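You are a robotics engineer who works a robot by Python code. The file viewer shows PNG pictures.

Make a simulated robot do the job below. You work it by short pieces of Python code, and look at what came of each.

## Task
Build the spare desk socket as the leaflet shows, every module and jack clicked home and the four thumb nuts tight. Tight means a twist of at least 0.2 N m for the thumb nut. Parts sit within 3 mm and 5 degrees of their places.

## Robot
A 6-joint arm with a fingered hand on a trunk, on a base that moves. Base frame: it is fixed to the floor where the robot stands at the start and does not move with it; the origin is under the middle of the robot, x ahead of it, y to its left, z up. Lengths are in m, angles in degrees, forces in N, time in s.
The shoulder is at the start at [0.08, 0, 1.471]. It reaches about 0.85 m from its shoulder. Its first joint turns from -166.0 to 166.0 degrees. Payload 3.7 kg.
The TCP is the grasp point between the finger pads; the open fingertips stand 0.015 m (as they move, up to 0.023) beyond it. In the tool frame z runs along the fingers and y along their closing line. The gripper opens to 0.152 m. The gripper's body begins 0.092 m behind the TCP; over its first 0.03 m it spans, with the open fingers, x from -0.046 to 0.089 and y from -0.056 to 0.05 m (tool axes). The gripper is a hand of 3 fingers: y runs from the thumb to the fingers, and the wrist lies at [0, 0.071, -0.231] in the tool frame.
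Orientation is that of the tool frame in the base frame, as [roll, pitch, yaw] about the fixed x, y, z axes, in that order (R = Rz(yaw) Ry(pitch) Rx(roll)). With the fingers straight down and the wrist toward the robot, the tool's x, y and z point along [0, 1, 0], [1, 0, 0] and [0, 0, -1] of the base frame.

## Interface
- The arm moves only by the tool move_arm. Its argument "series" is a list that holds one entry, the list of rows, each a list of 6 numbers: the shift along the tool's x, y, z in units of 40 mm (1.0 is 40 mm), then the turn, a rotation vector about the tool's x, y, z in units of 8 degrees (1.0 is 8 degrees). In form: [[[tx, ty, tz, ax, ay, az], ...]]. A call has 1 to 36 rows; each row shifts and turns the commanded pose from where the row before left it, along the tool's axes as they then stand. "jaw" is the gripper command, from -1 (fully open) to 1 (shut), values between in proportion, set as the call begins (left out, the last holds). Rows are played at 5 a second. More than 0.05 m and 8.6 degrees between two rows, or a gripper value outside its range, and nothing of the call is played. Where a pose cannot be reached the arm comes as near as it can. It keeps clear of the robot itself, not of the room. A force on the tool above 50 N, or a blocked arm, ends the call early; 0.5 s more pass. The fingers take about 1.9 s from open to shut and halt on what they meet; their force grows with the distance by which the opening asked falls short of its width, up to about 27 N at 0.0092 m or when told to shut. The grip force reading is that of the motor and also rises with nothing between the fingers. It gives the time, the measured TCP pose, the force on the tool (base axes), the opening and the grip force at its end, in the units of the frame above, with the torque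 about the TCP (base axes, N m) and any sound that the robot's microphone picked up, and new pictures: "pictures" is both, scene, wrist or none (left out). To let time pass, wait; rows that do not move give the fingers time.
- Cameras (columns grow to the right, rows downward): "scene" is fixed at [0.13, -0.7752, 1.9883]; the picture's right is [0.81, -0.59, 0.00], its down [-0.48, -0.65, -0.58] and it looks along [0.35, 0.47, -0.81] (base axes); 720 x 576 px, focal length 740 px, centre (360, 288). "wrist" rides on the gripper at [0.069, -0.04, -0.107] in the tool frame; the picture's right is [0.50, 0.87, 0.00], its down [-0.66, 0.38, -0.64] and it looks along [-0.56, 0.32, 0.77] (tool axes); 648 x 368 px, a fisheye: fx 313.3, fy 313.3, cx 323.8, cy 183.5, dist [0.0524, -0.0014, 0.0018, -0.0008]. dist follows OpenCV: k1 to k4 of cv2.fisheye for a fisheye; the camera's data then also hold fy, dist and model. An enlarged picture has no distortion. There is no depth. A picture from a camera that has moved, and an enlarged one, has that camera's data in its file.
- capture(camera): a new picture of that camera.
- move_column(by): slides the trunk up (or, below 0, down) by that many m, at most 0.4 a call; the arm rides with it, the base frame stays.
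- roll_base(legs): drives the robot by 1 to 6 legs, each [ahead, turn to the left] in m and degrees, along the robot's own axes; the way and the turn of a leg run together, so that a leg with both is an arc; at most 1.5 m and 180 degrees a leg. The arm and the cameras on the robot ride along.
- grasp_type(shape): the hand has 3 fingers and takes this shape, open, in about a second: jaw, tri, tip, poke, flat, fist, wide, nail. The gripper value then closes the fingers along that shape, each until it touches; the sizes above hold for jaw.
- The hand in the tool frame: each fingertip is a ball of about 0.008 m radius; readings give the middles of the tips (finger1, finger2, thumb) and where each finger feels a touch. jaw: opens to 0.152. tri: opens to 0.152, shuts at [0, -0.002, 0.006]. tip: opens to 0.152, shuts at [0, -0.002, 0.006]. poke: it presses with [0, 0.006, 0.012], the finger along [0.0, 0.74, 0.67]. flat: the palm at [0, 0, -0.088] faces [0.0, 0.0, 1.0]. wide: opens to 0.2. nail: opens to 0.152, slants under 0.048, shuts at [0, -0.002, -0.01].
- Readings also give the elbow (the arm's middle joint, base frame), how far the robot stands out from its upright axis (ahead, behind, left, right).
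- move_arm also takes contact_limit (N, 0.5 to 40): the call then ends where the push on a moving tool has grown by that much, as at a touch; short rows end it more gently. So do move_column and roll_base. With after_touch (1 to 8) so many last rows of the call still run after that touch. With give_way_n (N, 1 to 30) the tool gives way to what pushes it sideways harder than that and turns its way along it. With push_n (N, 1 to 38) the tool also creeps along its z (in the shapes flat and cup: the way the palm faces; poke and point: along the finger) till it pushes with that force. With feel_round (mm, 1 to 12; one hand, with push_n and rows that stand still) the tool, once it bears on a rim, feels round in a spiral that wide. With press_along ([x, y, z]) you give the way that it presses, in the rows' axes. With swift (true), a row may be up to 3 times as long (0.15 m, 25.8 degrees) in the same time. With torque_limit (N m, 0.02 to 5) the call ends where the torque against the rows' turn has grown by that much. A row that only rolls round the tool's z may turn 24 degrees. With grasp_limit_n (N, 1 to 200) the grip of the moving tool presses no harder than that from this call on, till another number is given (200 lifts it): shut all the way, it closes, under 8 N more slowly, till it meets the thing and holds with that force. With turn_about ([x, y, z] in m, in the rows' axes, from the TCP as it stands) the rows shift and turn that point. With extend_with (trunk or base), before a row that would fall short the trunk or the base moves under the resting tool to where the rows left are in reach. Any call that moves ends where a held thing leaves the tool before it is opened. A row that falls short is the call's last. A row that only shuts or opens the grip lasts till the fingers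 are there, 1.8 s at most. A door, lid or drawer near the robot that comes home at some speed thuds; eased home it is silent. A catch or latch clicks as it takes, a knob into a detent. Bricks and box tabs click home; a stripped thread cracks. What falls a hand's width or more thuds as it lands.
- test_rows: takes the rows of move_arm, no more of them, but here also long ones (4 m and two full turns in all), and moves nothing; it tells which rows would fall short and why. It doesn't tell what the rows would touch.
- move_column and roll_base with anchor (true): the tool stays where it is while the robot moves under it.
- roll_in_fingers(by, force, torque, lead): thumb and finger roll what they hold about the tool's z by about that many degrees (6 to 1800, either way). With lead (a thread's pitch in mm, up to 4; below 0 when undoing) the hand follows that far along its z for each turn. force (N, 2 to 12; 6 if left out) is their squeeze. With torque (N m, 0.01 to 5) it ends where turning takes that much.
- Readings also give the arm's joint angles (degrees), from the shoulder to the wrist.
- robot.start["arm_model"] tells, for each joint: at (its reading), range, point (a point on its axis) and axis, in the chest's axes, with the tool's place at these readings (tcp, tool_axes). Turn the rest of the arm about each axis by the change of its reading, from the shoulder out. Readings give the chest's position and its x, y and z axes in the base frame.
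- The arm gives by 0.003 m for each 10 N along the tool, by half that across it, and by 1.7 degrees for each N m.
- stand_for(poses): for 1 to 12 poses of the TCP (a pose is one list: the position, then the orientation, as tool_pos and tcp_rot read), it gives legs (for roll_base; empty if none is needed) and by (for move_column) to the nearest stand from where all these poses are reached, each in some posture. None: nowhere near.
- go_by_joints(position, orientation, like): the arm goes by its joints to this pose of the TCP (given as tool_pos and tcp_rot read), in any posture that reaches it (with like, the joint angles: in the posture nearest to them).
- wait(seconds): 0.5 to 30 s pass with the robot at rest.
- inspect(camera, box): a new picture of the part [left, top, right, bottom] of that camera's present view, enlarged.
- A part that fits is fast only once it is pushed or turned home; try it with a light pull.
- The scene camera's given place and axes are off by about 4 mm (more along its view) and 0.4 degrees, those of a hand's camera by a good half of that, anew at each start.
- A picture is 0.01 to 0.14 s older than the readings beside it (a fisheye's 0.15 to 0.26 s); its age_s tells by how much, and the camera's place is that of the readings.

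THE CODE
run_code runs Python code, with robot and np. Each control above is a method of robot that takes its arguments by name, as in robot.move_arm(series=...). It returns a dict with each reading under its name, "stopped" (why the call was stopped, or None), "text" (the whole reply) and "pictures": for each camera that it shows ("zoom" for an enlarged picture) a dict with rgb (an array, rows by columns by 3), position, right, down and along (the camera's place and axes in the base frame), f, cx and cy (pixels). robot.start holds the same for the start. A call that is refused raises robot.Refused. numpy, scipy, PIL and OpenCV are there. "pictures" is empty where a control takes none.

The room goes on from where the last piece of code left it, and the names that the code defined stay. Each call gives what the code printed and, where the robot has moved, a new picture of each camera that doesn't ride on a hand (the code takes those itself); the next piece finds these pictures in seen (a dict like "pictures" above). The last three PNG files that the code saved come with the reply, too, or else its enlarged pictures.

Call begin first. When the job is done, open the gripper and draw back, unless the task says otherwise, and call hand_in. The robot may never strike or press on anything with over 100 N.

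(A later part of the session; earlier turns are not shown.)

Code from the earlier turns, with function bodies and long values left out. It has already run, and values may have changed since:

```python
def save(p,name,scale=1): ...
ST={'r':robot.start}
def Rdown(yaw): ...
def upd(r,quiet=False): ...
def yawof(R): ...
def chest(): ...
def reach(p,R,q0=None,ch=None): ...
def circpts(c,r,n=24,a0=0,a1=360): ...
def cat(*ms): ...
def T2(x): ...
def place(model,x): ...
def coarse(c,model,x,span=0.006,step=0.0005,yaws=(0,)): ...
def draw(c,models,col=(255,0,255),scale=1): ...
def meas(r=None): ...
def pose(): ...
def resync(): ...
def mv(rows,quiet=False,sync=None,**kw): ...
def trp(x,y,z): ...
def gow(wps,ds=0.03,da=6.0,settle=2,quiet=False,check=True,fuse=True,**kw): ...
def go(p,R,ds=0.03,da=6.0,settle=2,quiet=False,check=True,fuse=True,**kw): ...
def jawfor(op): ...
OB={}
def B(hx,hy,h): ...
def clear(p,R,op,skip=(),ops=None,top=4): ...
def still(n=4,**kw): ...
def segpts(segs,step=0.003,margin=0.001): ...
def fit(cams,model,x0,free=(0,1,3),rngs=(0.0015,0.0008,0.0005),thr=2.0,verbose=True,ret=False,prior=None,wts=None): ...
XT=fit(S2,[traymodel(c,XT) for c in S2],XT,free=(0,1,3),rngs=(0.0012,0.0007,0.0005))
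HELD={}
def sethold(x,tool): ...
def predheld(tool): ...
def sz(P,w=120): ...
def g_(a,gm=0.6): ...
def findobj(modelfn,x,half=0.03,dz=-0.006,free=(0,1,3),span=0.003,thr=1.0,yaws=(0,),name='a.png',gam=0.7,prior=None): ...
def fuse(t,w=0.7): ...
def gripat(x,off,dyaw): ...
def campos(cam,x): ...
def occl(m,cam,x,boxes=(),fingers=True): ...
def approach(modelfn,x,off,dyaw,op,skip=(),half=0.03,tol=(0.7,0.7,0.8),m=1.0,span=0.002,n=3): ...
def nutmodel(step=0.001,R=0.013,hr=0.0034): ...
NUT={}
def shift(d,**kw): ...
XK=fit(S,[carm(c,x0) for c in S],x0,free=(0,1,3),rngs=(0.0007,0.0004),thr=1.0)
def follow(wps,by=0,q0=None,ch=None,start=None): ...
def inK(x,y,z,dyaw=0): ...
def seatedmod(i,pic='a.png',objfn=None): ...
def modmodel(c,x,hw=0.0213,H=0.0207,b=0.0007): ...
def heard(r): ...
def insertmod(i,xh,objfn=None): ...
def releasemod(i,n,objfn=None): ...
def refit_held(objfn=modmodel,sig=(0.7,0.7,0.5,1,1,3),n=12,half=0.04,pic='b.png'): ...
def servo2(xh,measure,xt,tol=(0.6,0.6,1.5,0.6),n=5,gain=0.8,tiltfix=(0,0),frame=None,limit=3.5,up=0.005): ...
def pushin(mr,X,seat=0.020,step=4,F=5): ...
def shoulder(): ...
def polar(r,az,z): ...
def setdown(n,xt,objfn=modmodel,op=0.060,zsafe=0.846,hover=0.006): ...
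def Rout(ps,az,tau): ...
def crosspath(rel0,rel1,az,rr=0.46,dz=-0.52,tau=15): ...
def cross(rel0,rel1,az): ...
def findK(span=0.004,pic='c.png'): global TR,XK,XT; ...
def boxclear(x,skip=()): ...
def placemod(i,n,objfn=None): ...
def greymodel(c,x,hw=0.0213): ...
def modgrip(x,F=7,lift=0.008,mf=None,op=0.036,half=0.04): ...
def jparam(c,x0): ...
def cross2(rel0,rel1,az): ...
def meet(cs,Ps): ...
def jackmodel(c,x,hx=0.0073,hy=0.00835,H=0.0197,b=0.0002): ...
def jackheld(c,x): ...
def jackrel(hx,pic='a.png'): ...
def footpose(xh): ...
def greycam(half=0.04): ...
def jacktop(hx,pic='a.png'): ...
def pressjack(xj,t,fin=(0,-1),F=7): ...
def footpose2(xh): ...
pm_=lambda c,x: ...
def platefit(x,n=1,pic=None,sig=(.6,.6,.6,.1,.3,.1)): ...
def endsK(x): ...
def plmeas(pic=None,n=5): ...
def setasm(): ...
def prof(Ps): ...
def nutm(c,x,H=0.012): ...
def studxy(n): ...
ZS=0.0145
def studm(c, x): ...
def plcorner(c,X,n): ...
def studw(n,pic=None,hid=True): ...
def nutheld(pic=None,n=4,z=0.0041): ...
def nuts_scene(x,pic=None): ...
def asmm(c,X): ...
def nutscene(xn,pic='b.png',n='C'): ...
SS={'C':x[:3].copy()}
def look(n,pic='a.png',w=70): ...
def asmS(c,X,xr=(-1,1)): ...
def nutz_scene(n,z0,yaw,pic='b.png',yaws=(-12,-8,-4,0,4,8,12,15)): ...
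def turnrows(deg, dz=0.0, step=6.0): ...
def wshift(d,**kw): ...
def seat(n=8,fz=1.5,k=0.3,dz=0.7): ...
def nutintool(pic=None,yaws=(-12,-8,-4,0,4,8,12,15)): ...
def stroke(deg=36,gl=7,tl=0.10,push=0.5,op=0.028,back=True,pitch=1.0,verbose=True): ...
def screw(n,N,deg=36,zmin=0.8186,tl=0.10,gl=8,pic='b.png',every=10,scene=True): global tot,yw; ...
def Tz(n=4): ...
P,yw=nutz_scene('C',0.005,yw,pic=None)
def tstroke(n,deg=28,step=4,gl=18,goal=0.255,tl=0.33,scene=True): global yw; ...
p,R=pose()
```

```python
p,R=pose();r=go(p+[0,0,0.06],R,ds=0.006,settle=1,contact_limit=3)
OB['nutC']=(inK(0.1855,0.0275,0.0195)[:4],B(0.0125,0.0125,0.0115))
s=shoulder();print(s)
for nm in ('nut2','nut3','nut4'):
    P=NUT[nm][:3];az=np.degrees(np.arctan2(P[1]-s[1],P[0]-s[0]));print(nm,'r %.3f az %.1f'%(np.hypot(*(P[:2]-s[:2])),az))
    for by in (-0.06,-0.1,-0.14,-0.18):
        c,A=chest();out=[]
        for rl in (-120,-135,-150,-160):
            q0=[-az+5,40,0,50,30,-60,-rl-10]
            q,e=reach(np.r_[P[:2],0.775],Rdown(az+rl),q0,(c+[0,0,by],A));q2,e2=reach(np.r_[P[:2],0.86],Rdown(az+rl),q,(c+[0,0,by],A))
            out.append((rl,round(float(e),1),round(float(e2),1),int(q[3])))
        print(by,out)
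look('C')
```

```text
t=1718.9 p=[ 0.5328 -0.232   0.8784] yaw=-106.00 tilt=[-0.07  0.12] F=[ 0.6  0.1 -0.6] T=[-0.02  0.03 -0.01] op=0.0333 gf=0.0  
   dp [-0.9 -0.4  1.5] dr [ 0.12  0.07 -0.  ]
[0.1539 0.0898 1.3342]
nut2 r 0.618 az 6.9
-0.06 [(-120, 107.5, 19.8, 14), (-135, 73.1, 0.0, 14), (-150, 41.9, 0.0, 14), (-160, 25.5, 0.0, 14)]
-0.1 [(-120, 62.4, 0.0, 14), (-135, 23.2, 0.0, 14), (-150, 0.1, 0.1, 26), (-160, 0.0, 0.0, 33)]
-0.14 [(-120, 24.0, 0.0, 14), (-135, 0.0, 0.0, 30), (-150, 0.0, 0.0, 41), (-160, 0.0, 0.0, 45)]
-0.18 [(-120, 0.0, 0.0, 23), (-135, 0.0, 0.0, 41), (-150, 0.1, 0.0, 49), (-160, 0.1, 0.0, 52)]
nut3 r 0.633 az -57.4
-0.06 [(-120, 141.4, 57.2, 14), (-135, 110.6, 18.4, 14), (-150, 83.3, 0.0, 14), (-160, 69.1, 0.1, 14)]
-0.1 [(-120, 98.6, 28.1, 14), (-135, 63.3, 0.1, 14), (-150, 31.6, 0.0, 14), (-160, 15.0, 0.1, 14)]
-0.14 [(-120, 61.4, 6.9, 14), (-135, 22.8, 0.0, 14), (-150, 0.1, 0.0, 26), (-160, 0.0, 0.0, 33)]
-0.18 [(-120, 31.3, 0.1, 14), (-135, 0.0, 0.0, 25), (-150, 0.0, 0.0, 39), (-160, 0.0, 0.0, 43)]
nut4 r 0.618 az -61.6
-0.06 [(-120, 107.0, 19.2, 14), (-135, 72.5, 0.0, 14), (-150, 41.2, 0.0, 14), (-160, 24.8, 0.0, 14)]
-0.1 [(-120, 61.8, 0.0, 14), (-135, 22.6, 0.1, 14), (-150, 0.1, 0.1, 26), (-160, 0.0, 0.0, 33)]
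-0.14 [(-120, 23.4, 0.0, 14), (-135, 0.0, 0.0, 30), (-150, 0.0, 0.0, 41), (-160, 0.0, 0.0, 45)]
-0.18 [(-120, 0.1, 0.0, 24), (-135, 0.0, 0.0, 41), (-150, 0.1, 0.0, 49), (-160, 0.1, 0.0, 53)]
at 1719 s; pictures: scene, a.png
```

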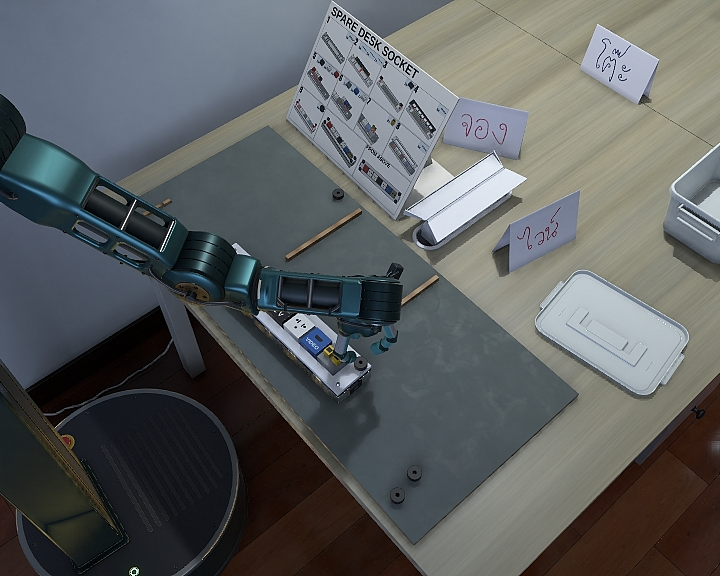

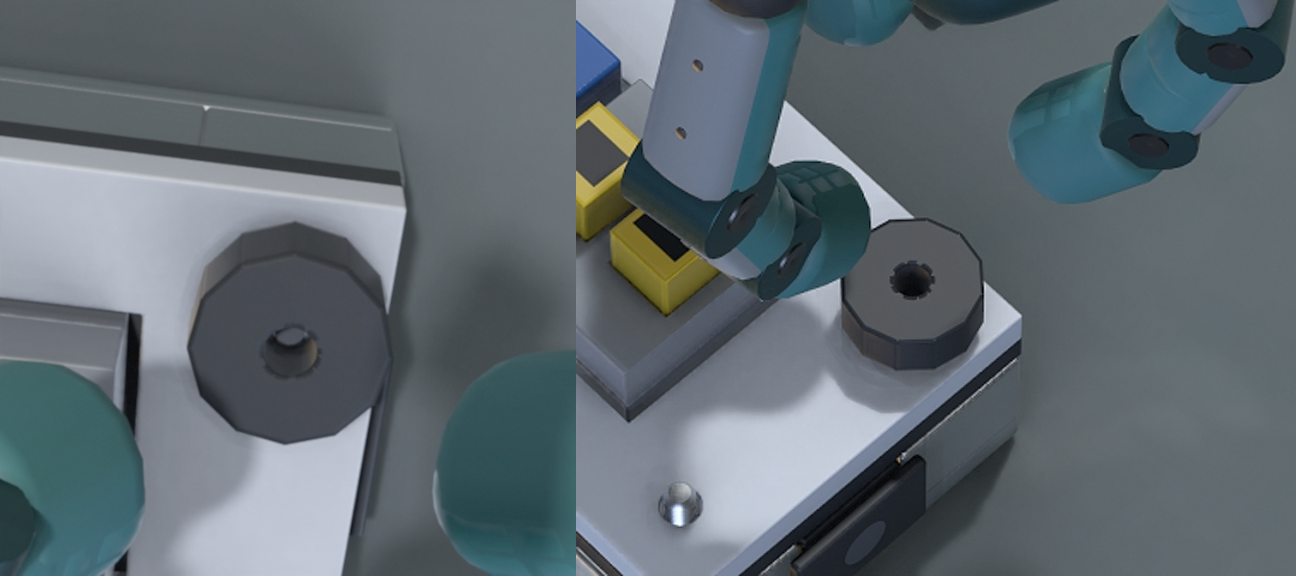

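```python
x=NUT['nut2'].copy();x[2]=0.7722
g,Rg=gripat(x,(0,0,0.004),-165);ps=yawof(Rg);print(ps,clear(g,Rg,0.031,skip=('nut2',)))
p,R=pose();mid=polar(0.56,5,0.885)
print(follow([(mid,ps)]))
for by in (-0.05,-0.1,-0.15): print(by,follow([(mid,ps)],by,start=(mid,ps)))
print(follow([(np.r_[g[:2],0.86],ps),(g,ps)],-0.15,start=(mid,ps)))
r=go(mid,Rg,ds=0.025,da=6,settle=1,jaw=jawfor(0.045),grasp_limit_n=6)
r=upd(robot.move_column(by=-0.15,anchor=True));resync();print(shoulder(),r['elbow'],r['joint angles'])
```

```text
-149.18736026300436 [(20.6, 'rail1', 'f1'), (33.6, 'leaf', 'th'), (209.4, 'asm', 'f2'), (233.3, 'mods', 'f2')]
[(0.0, [-2, 37, 67, 20, -69, 150])]
-0.05 [(0.1, [-2, 39, 74, 19, -78, 153])]
-0.1 [(0.0, [-2, 43, 79, 18, -86, 155])]
-0.15 [(0.0, [-2, 47, 83, 18, -93, 158])]
[(0.0, [-4, 55, 59, 17, -78, 155]), (0.0, [-4, 52, 48, 19, -64, 150])]
t=1722.8 p=[0.712  0.1396 0.8856] yaw=-149.20 tilt=[-0.29  0.29] F=[0.2 1.  0.5] T=[-0.04  0.04  0.01] op=0.0450 gf=0.1  
   dp [0.2 0.9 0.6] dr [ 0.29  0.29 -0.01]
t=1725.5 p=[0.7118 0.1404 0.8871] yaw=-149.10 tilt=[-0.21  0.34] F=[0.8 0.4 0. ] T=[ 0.03  0.03 -0.02] op=0.0450 gf=0.0  
[0.1555 0.0884 1.1851] [0.4265, 0.093, 0.9791] [-1.6, 46.8, 0.0, 82.7, 18.7, -93.3, 157.8]
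at 1726 s; pictures: scene
```

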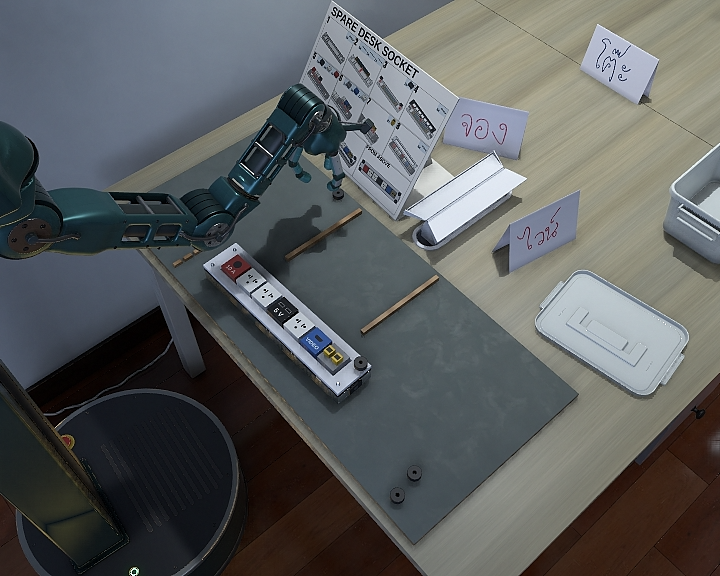

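```python
def findA(pic=None,studs='ABD'):
    global XK,XT
    S=[sz(trp(-0.12,0,0.04)),sz(trp(0.14,0,0.04))]
    X=inK(0,-0.0005,0.008);X0=X.copy()
    X=coarse(S[1],asmS(S[1],X),X,0.004,0.0003,yaws=(-0.4,0,0.4))
    X=fit(S,[asmS(c,X) for c in S],X,free=(0,1,3),rngs=(0.0015,0.001,0.0006,0.0004),thr=1.0);print('plate ends moved',np.round(endsK(X)[:,:2]+[0,0.5],2).tolist())
    if pic: save(np.hstack([draw(dict(c,rgb=g_(c['rgb'],0.7)),[place(asmS(c,X),X)]) for c in S]),pic)
    XK=XK.copy();XT=XT.copy();XK[:2]+=X[:2]-X0[:2];XK[3]=X[3];XT[:2]+=X[:2]-X0[:2];XT[3]=X[3];setasm()
    for n in studs:
        S_=studxy(n);S_[2]=XK[2]+ZS;c=sz(S_,60);x=np.r_[S_,0,0,0]
        x=coarse(c,studm(c,x),x,0.0012,0.0001);x=fit([c],studm(c,x),x,free=(0,1),rngs=(0.0005,0.0003),thr=1.0,verbose=False)
        SS[n]=x[:3].copy();print(n,'stud shift',np.round(T2(XK)[1].T@(x[:3]-S_)*1000,2))
findA('b.png')
x=NUT['nut2'].copy();x[2]=0.7722
r=go(g+[0,0,0.04],Rg,ds=0.012,settle=3,contact_limit=4)
def nutm(c,x,H=0.0115):
    cp=campos(c,x);a=np.radians(np.arange(13)*30);V=np.stack([np.cos(a),np.sin(a),0*a],1)*0.0131;segs=[]
    for i in range(12):
        n=(V[i]+V[i+1]);n/=np.linalg.norm(n);s=(cp-(V[i]+V[i+1])/2)@n/np.linalg.norm(cp)
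        if s>0.08: segs.append((V[i]+[0,0,-H+0.0004],V[i+1]+[0,0,-H+0.0004]))
        if s<0.02: segs.append((V[i]+[0,0,-0.0004],V[i+1]+[0,0,-0.0004]))
    return occl(cat(segpts(segs,0.0007),circpts((0,0,-0.0003),0.0033,20)),c,x)
x,t=findobj(nutm,x,half=0.025,dz=-0.004,span=0.005,yaws=(-10,-5,0,5,10,15));fuse(t)
```

```text
fit [  0.4853  -0.0505   0.8023 -82.9303   0.       0.    ] n [889, 777] med 0.08 mm inl 0.80
plate ends moved [[0.56, 1.03], [0.55, -0.71]]
A stud shift [ 0.27 -0.77  0.  ]
B stud shift [ 0.32 -0.73  0.  ]
D stud shift [ 1.09 -0.46  0.  ]
t=1730.0 p=[0.7663 0.1624 0.815 ] yaw=-149.10 tilt=[ 0.19 -0.12] F=[-0.1 -0.2  0.4] T=[ 0.01 -0.01  0.  ] op=0.0450 gf=0.0  mean force: [0.05, 0.06, 0.06]
   dp [ 0.1 -1.9 -1.2] dr [-0.12 -0.19  0.09]
fit [ 0.7661  0.1645  0.7722 16.0724  0.      0.    ] n [101] med 0.06 mm inl 1.00
TCP in object frame [-1.08 -1.68 42.46] yaw diff 194.86
at 1730 s; pictures: scene, b.png, a.png
```

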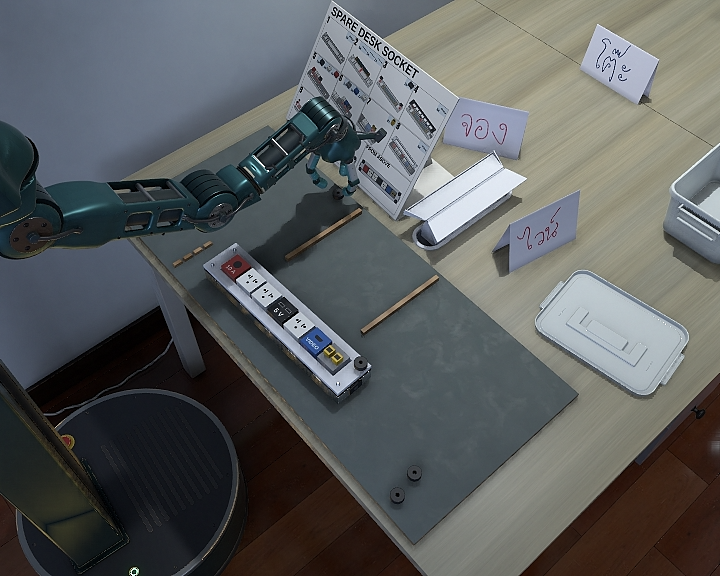

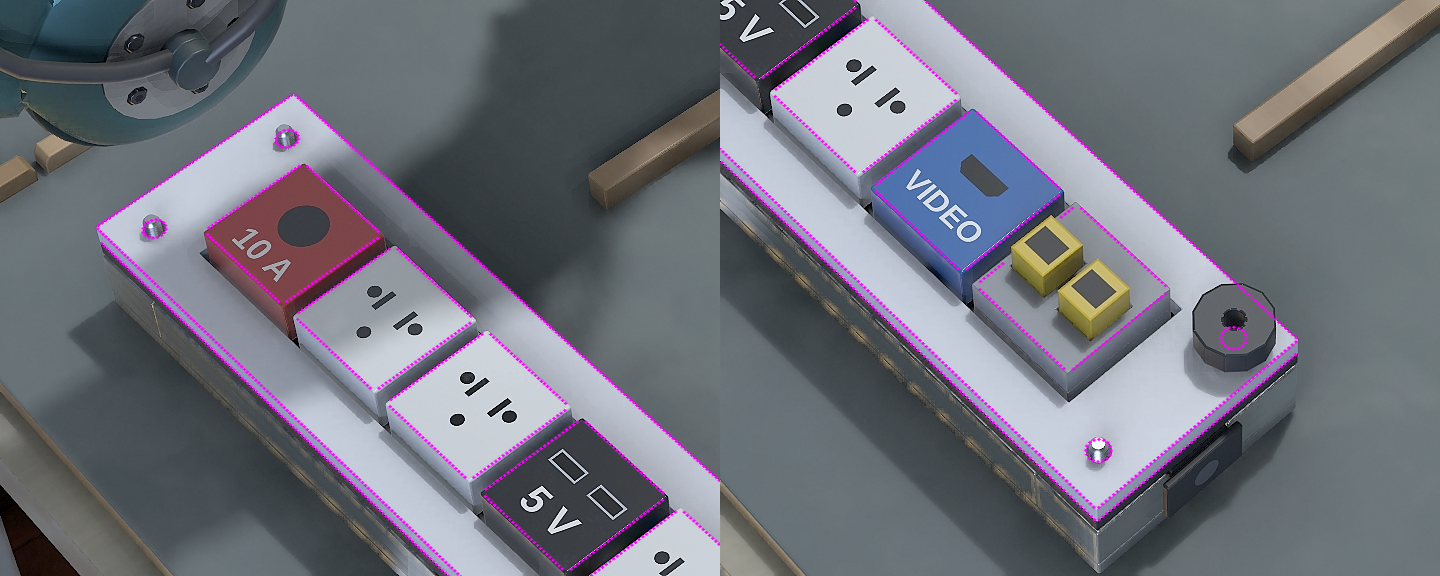

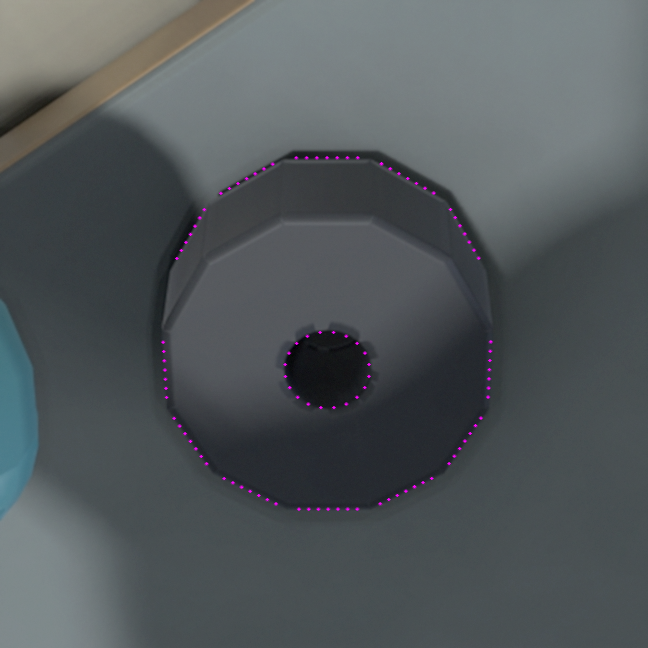

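```python
def picknut(x,nm,dy=-165):
    x,t=approach(nutm,x,(0,0,0.0062),dy,0.031,skip=(nm,),half=0.025,m=0.5)
    for i in range(9):
        r=wshift([0,0,-0.6],settle=4);F=r['mean force']
        if F[2]>0.8: break
    print('mat',r['tool_pos'],F)
    x,t=findobj(nutm,x,half=0.025,dz=-0.004,span=0.0015,name=None)
    wshift([0,0,0.5],settle=1)
    r=still(8,jaw=1.0,grasp_limit_n=6)
    x,t=findobj(nutm,x,half=0.025,dz=-0.004,span=0.002,name=None);sethold(x,t)
    r=wshift([0,0,20],ds=0.003,settle=3,quiet=False)
    OB.pop(nm,None)
    xn=nutheld('a.png');nutintool('c.png')
    return xn
xn=picknut(x,'nut2')
```

```text
clear [(22.3, 'rail1', 'f1'), (36.2, 'leaf', 'th'), (206.7, 'asm', 'f2')]
fit [ 0.7655  0.165   0.7722 16.136   0.      0.    ] n [86] med 0.05 mm inl 1.00
TCP in object frame [-0.73 -0.25 24.04] yaw diff 194.72
t=1733.1 p=[0.7639 0.1642 0.7785] yaw=-149.10 tilt=[ 0.19 -0.12] F=[1.  0.7 0.6] T=[-0.01 -0.02  0.  ] op=0.0304 gf=0.0  mean force: [-0.13, -0.48, 0.15]
   dp [-0.  -1.   0.1] dr [-0.12 -0.19 -0.24]
fit [ 0.765   0.1652  0.7722 16.1567  0.      0.    ] n [100] med 0.08 mm inl 1.00
TCP in object frame [-2.16  0.49  5.97] yaw diff 194.75
grip err [-0.68 -0.15 -0.23]
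mat [0.7646, 0.1648, 0.7748] [0.01, -0.04, 1.67]
fit [ 0.7652  0.1652  0.7722 17.083   0.      0.    ] n [100] med 0.09 mm inl 0.96
TCP in object frame [-2.02  0.46  3.56] yaw diff 193.86
t=1742.2 p=[0.7654 0.167  0.7753] yaw=-149.10 tilt=[ 0.19 -0.12] F=[-0.3 -0.7 -1. ] T=[0.   0.03 0.  ] op=0.0212 gf=6.3  mean force: [-0.1, -0.11, 0.57] | touch: [[0.0124, 0.0052, 0.0058], [-0.0102, 0.0052, 0.0058], [-0.001, -0.012, 0.0062]]
   dp [ 2.6  1.9 -0.4] dr [-0.07 -0.   -0.01]
fit [ 0.7636  0.1669  0.7722 21.7602  0.      0.    ] n [83] med 0.13 mm inl 0.94
TCP in object frame [ 0.33 -0.82  3.31] yaw diff 189.21
t=1744.7 p=[0.7643 0.1654 0.7952] yaw=-149.10 tilt=[ 0.19 -0.12] F=[ 0.   0.5 -0.3] T=[-0.02  0.02 -0.01] op=0.0212 gf=6.2  mean force: [0.14, 0.03, -0.25] | touch: [[0.0122, 0.0045, 0.007], [-0.011, 0.0063, 0.0059], [0.0005, -0.0131, 0.0063]]
   dp [ 1.5  0.3 -0.5] dr [-0.07 -0.   -0.01]
fit [ 0.7628  0.1654  0.7919 26.051   1.7294  0.6858] n [81] med 0.09 mm inl 0.98
nut in tool [-0.53  0.2   3.22] axis [ 1.91 -0.63]
nut in tool [-1.19  0.71  4.09] deeper by -2.79, side 0.70, yaw 25.6 (to flats 9.7)
at 1745 s; pictures: scene, a.png, c.png
```

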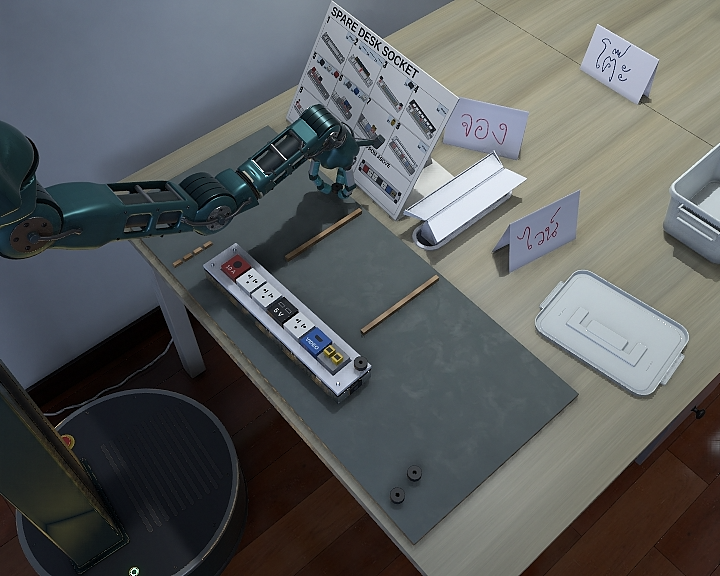

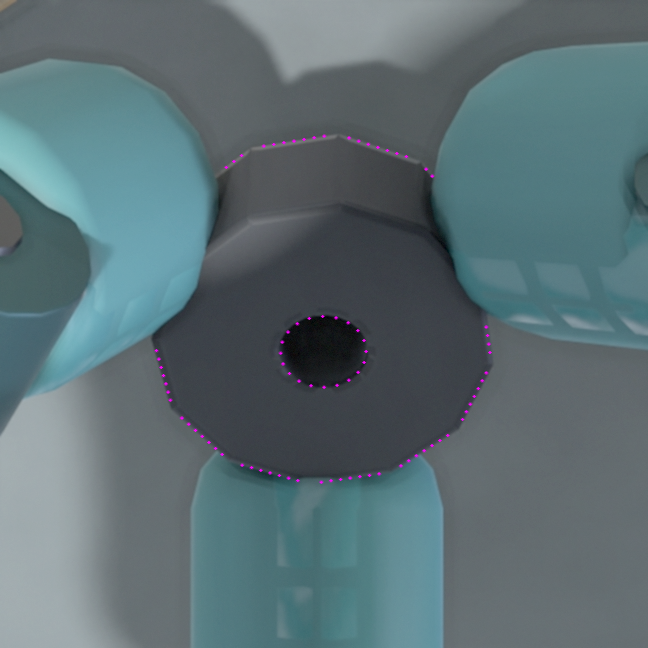

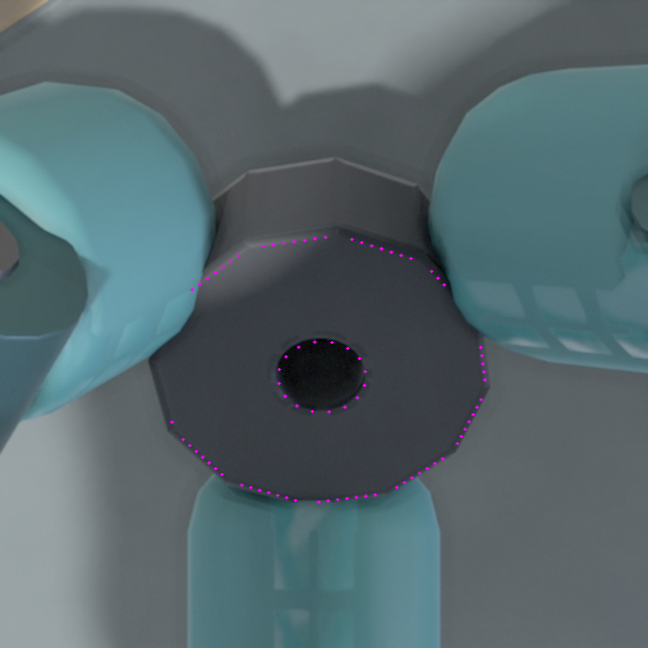

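```python
print(ST['r']['fingertips'])
p,R=pose();ps=yawof(R)
r=gow([(np.r_[p[:2],0.86],R),(mid,R)],ds=0.015,settle=1,quiet=True)
n='A';psA=XK[3]+154-60-120;Rs=Rdown(psA);S0=studxy(n);pf=S0+[0,0,0.004]-Rs@HELD['p'];ph=pf+[0,0,0.032]
print(psA,clear(pf,Rs,0.028),[(d,clear(pf,Rdown(psA+d),0.028)[0]) for d in (-20,20)])
by=0.19
print(follow([(mid,ps)],by,start=(mid,ps)))
print(follow([(np.r_[ph[:2],0.865],psA),(pf,psA),(pf,psA+19),(pf,psA-19)],by,start=(mid,ps)))
r=upd(robot.move_column(by=by,anchor=True));resync();print(shoulder())
r=go(np.r_[ph[:2],0.865],Rs,ds=0.015,da=5,settle=1,quiet=True)
r=go(ph,Rs,ds=0.003,settle=3,contact_limit=3)
xn=nutheld()
Sw,t=studw(n,'a.png')
xn=predheld(t);print('wrist nut-stud',np.round(T2(XK)[1].T@(xn[:3]-Sw)*1000,2))
```

```text
[[0.0167, 0.01, 0.0061], [-0.0165, 0.0093, 0.0065], [-0.0008, -0.0179, 0.0055]]
-108.93027612340867 [(0.2, 'asm', 'f1'), (9.8, 'mods', 'f2'), (49.0, 'comb2', 'th'), (71.2, 'rail1', 'f1')] [(-20, (0.2, 'asm', 'f1')), (20, (0.2, 'asm', 'f2'))]
[(0.0, [-2, 37, 60, 21, -62, 146])]
[(0.1, [3, 3, 107, 39, -96, 115]), (0.0, [3, 2, 98, 38, -88, 108]), (0.0, [4, 6, 93, 41, -100, 93]), (0.0, [1, -1, 102, 32, -76, 126])]
t=1750.9 p=[0.7129 0.1389 0.8859] yaw=-149.00 tilt=[-0.24  0.21] F=[ 0.1 -0.6 -0.7] T=[-0.01 -0.01  0.04] op=0.0210 gf=6.6  touch: [[0.0111, 0.0058, 0.0052], [-0.0107, 0.0066, 0.0064], [0.0002, -0.0124, 0.0056]]
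[0.1555 0.0892 1.3746]
t=1756.9 p=[0.4894 0.1351 0.8493] yaw=-108.60 tilt=[ 0.25 -0.19] F=[0.7 0.6 0.1] T=[0.01 0.   0.  ] op=0.0214 gf=5.8  mean force: [-0.24, 0.21, -0.36] | touch: [[0.0118, 0.0054, 0.0065], [-0.0116, 0.0061, 0.0064], [-0.001, -0.012, 0.0063]]
   dp [-1.4 -2.   0.8] dr [-0.19 -0.25  0.33]
fit [ 0.4885  0.135   0.8461 67.8568  1.6853  0.8532] n [85] med 0.08 mm inl 0.96
nut in tool [-0.64  0.46  3.09] axis [ 1.95 -0.67]
wrist: plate shift [-2.05 -1.38  0.  ] stud shift [-1.15 -2.62  0.  ]
wrist nut-stud [ 2.98  0.62 37.33]
at 1757 s; pictures: scene, a.png
```

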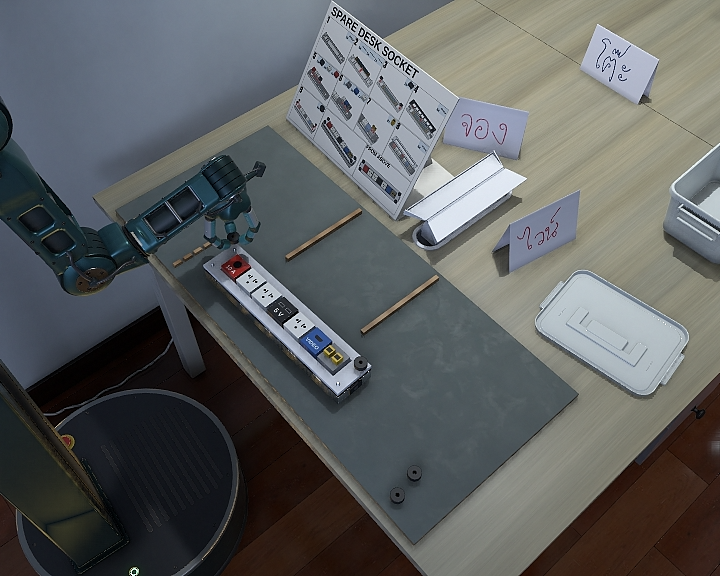

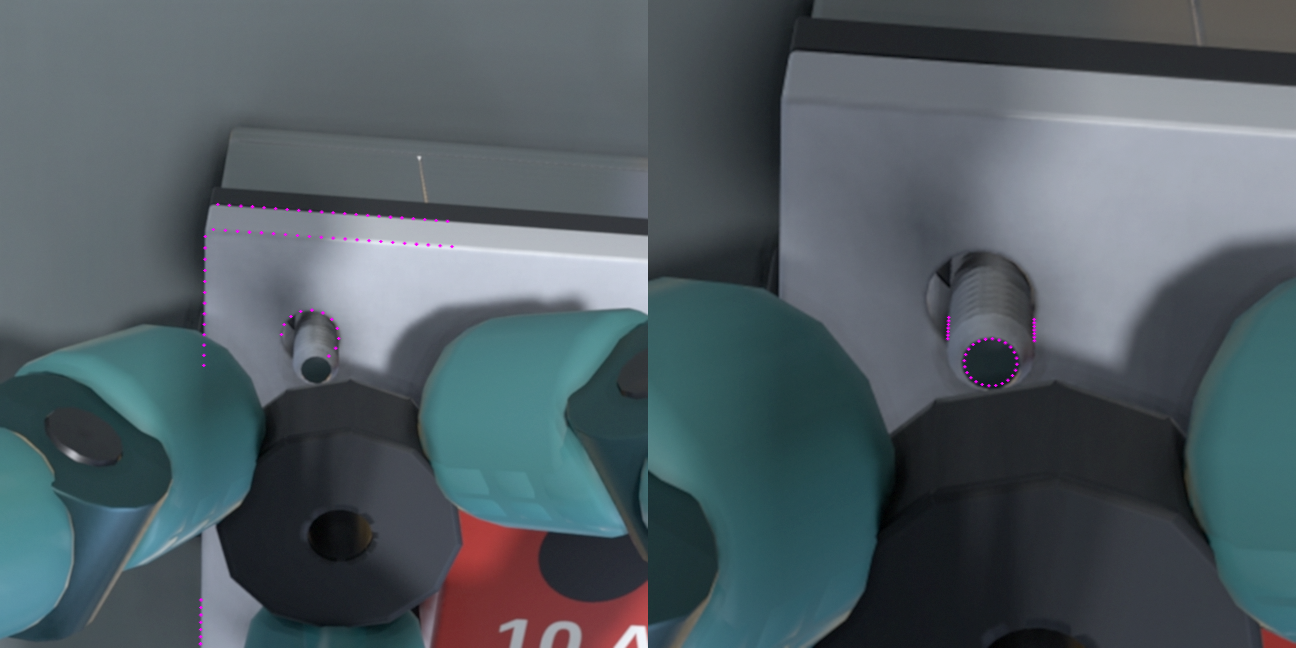

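```python
def relboth(n,pic='b.png',hover=True,scene=True):
    global Sw
    RK=T2(XK)[1]
    xn=nutheld()
    if hover: Sw,t=studw(n,'a.png');xn=predheld(t)
    ew=RK.T@(xn[:3]-Sw)*1000
    p,R=meas();cw=R@np.array([0.069,-0.04,0]);uw=RK.T@cw/np.linalg.norm(cw)*0.62
    print('wrist nut-stud',np.round(ew,2),'per mm higher',np.round(uw[:2],2))
    if not scene: return ew+np.r_[uw[:2]*1.3,0],xn
    x=np.r_[SS[n]+RK@ew/1000,xn[3],0,0];c=sz(x[:3]-[0,0,0.008],60);c['tool']=(p+SS[n]-Sw,R);c['tips']=ST['r']['fingertips']
    m=occl(nutmodel(0.0007,0.0130,0.0035),c,x);m=(m[0]-[0,0,0.0003],m[1])
    x=coarse(c,m,x,0.004,0.0002,yaws=(-4,0,4));x=fit([c],m,x,free=(0,1,3),rngs=(0.0006,0.0004),thr=1.0,verbose=False)
    es=RK.T@(x[:3]-SS[n])*1000;d=RK.T@(x[:3]-c['position']);us=d/d[2]
    k=-((ew-es)[:2]@(uw-us)[:2])/((uw-us)[:2]@(uw-us)[:2])
    a=ew+k*np.r_[uw[:2],1];b=es+k*us
    print('scene',np.round(es,2),'height fix %.2f'%k,'->',np.round(a,2),np.round(b,2))
    if pic: save(draw(dict(c,rgb=g_(c['rgb'],0.7)),[place(m,x)],scale=1.5),pic)
    return (a+b)/2,xn
r=shift([-3.0,-1.4,3],ds=0.002,settle=0);r=shift([0,0,-3],ds=0.001,settle=3)
e,xn=relboth('A')
```

```text
fit [ 0.4867  0.1377  0.8464 67.0921  1.9444  0.8406] n [86] med 0.09 mm inl 0.97
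nut in tool [-0.68  0.49  3.07] axis [ 2.27 -0.61]
wrist: plate shift [-1.77 -1.16  0.  ] stud shift [-0.78 -2.57  0.  ]
wrist nut-stud [-0.35 -0.83 37.65] per mm higher [-0.05  0.62]
scene [-1.64  1.14 37.65] height fix 1.79 -> [-0.44  0.28 39.44] [-0.29  0.39 39.44]
at 1760 s; pictures: scene, a.png, b.png
```

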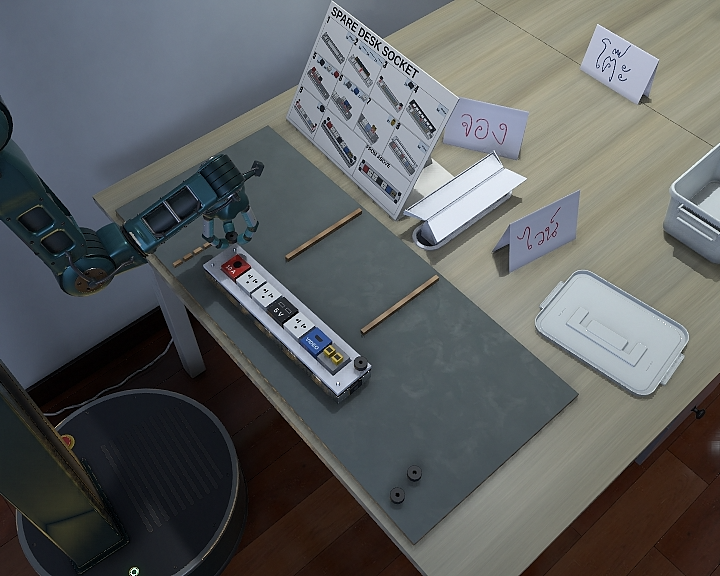

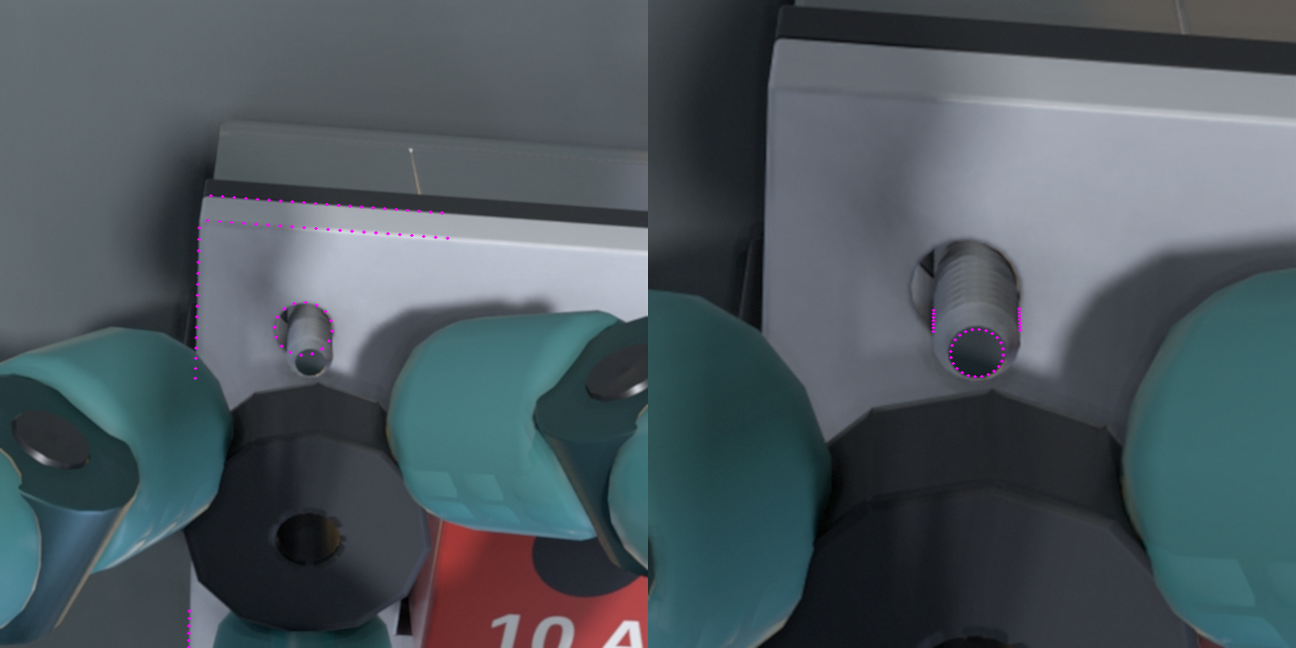

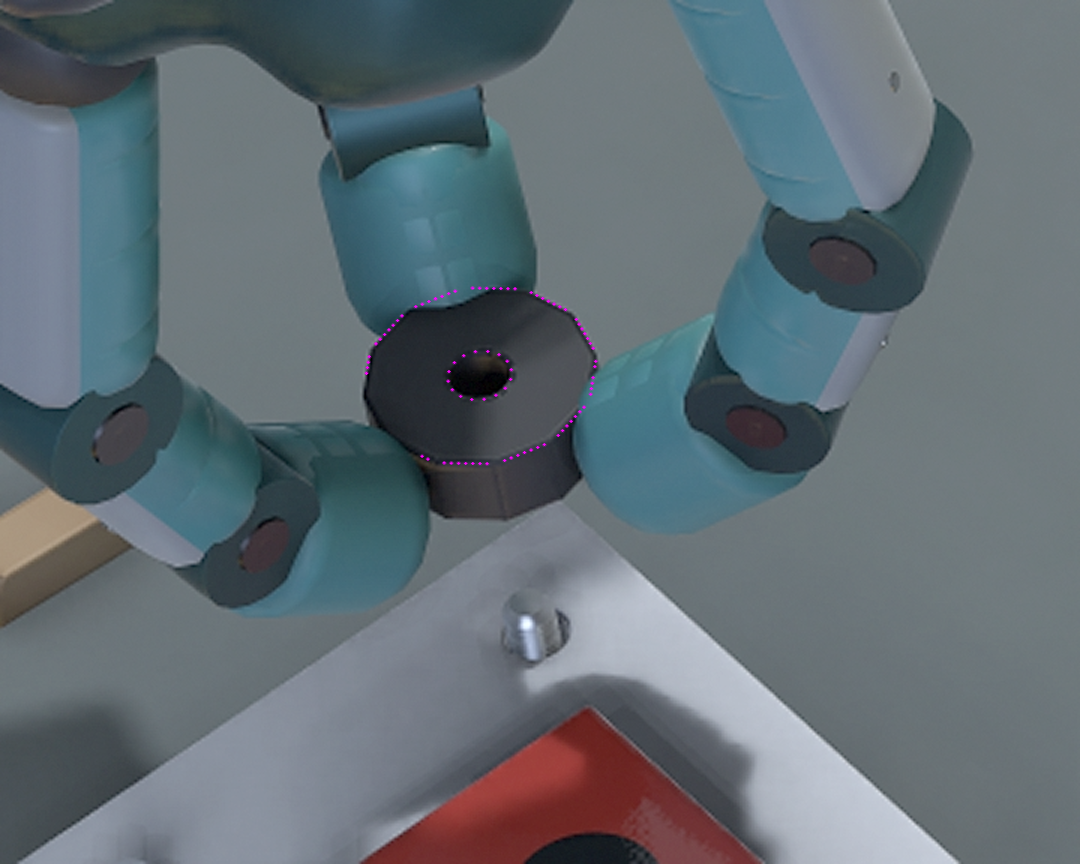

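```python
p,R=pose();R2=Rdown(psA+18);RK=T2(XK)[1]
r=go(p+R@HELD['p']-R2@HELD['p']+RK@[0.0003,-0.0003,-0.012],R2,ds=0.003,da=4,settle=0,fuse=False,quiet=True,contact_limit=3)
r=shift([0,0,-10],ds=0.0015,settle=3,contact_limit=3,quiet=False)
e,xn=relboth('A',hover=False)
```

```text
t=1763.7 p=[0.4877 0.1388 0.8263] yaw=-90.90 tilt=[0.  0.1] F=[-0.2  0.6  0.3] T=[0.02 0.03 0.02] op=0.0211 gf=6.2  mean force: [-0.03, -0.09, -0.38] | touch: [[0.0121, 0.0062, 0.0062], [-0.0111, 0.0061, 0.0063], [-0.0001, -0.0114, 0.0056]]
   dp [-0.1  0.2 -0.7] dr [ 0.1  -0.    0.03]
fit [ 0.487   0.1386  0.8238 84.9627  1.3985  0.3631] n [86] med 0.09 mm inl 0.94
nut in tool [-0.45  0.36  2.92] axis [ 1.4  -0.33]
wrist nut-stud [-1.15 -0.52 14.97] per mm higher [-0.23  0.57]
scene [-2.17  1.35 14.97] height fix 1.48 -> [-1.5   0.33 16.45] [-1.08  0.75 16.45]
at 1764 s; pictures: scene, b.png
```

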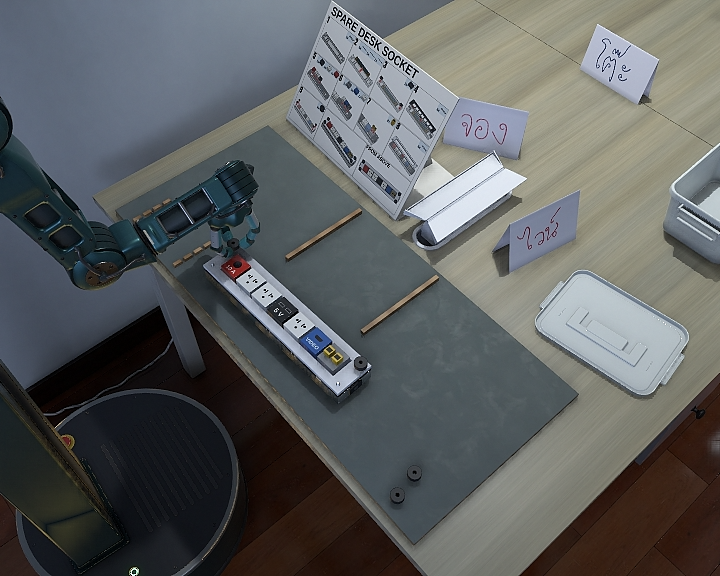

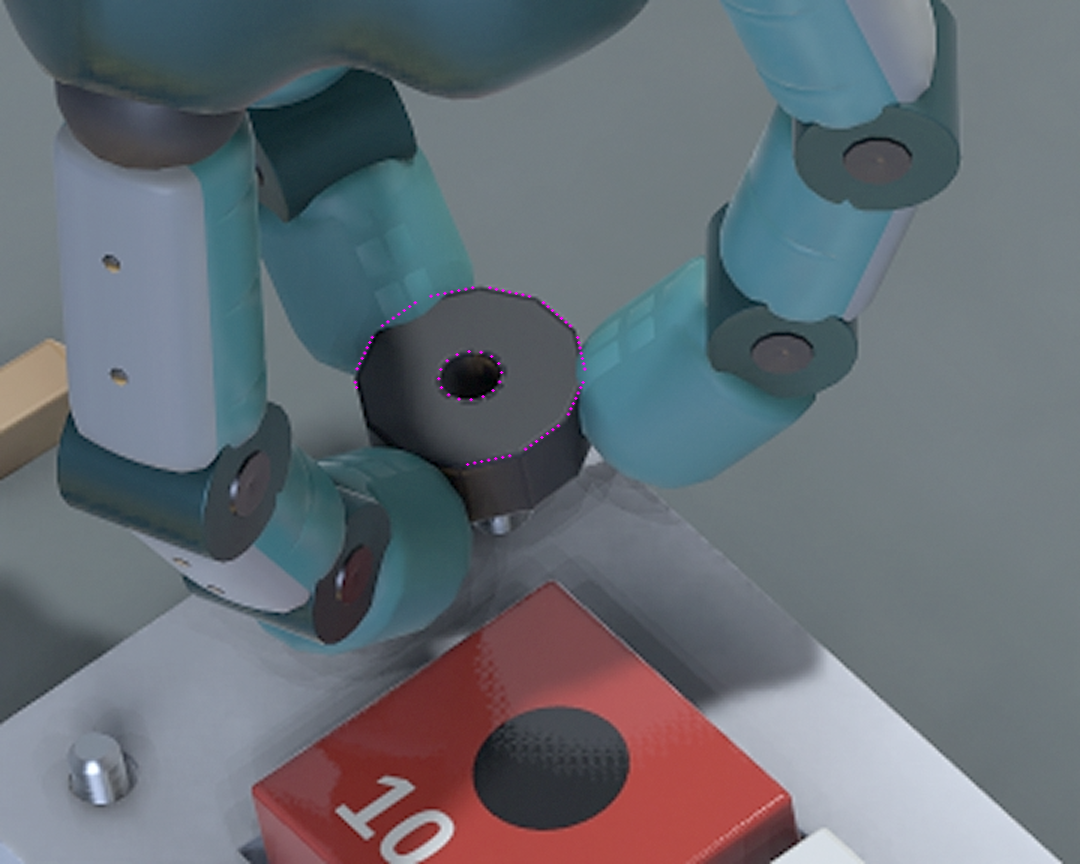

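```python
r=shift([1.2,-0.5,-2.5],ds=0.0007,settle=3,contact_limit=3)
e,xn=relboth('A',hover=False,pic=None)
d=-e[:2]*0.8 if np.abs(e[:2]).max()>0.5 else np.zeros(2)
r=shift([d[0],d[1],-1.5],ds=0.0007,settle=3,contact_limit=3)
F=seat(n=10,fz=1.5)
e,xn=relboth('A',hover=False)
```

```text
fit [ 0.4864  0.1347  0.8219 84.776   1.0732  0.1763] n [86] med 0.06 mm inl 0.95
nut in tool [-0.4   0.3   2.86] axis [ 1.02 -0.19]
wrist nut-stud [ 2.66 -1.52 13.06] per mm higher [-0.23  0.57]
scene [ 0.69  0.4  13.06] height fix 2.00 -> [ 2.19 -0.37 15.06] [ 2.16 -0.4  15.06]
[ 0.   0.  -0.7] [-0.33 -0.28 -0.07] False [] [] [0.4891, 0.1381, 0.822] 0.0219
[ 0.   0.  -0.7] [ 0.62 -1.58 -0.24] False [] [] [0.4869, 0.1386, 0.8223] 0.0205
[ 0.19 -0.47 -0.7 ] [ 0.18 -0.91  1.46] False [] [] [0.4884, 0.1381, 0.8198] 0.0219
[ 0.05 -0.27 -0.7 ] [ 0.21 -0.28  2.35] False [] [] [0.4884, 0.138, 0.8195] 0.0224
fit [ 0.4869  0.1372  0.817  85.7305  1.9378  0.6744] n [86] med 0.07 mm inl 0.98
nut in tool [-0.46  0.59  2.64] axis [ 1.96 -0.67]
wrist nut-stud [ 0.18 -0.71  8.21] per mm higher [-0.23  0.57]
scene [-2.1   1.16  8.21] height fix 2.13 -> [-0.32  0.51 10.34] [-0.53  0.3  10.34]
at 1779 s; pictures: scene, b.png
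```

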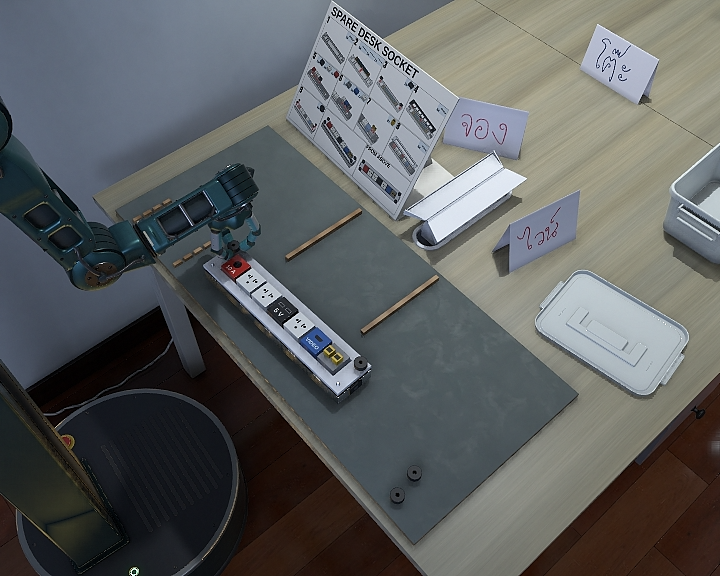

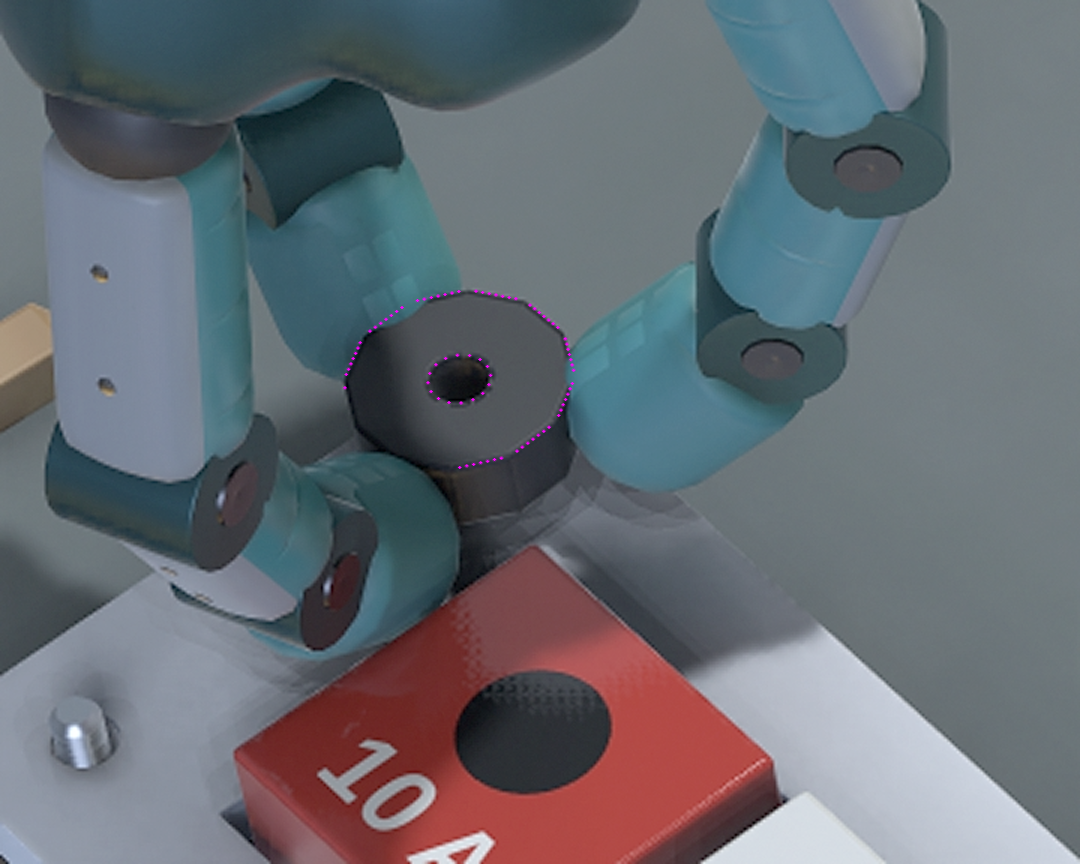

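```python
def catch(n,yaw0,scene=True):
    global yw
    p0,R0=pose()
    r=mv(turnrows(36,0.15,4)+[[0]*6]*4,torque_limit=0.12);print(heard(r))
    yw=yaw0-36
    if scene: P,yw=nutz_scene(n,0.0103,yw,pic=None,yaws=(-4,0,4))
    z0=pose()[0][2]
    for i in range(7):
        r=wshift([0,0,0.7],settle=4);print('pull',r['mean force'],r['tool_pos'],heard(r))
        if r['mean force'][2]<-0.9: break
    if scene: P,yw=nutz_scene(n,0.0103,yw,pic='b.png',yaws=(-4,0,4))
    ok=r['mean force'][2]<-0.9
    wshift([0,0,(z0-pose()[0][2])*1000+0.3])
    return ok,p0,R0
ok,p0,R0=catch('A',xn[3]);print(ok)
```

```text
t=1782.5 p=[0.488  0.1379 0.8201] yaw=-127.00 tilt=[-0.08  0.06] F=[0.8 0.7 0.2] T=[ 0.   -0.01  0.01] op=0.0229 gf=5.9  mean force: [0.39, 0.3, 0.33] | touch: [[0.0119, 0.0058, 0.0065], [-0.0112, 0.0065, 0.0061], [0.0012, -0.0122, 0.0054]]
   dp [ 0.2 -0.4  0.1] dr [ 0.06  0.08 -0.07]
[]
scene: nut top over stud top 10.86, side offset 0.02, yaw 20.3
pull [0.95, 1.42, 0.15] [0.4878, 0.1376, 0.8203] []
pull [0.51, 0.64, -1.42] [0.4879, 0.1377, 0.8205] []
scene: nut top over stud top 10.86, side offset 0.00, yaw 20.9
True
at 1787 s; pictures: scene, b.png
```

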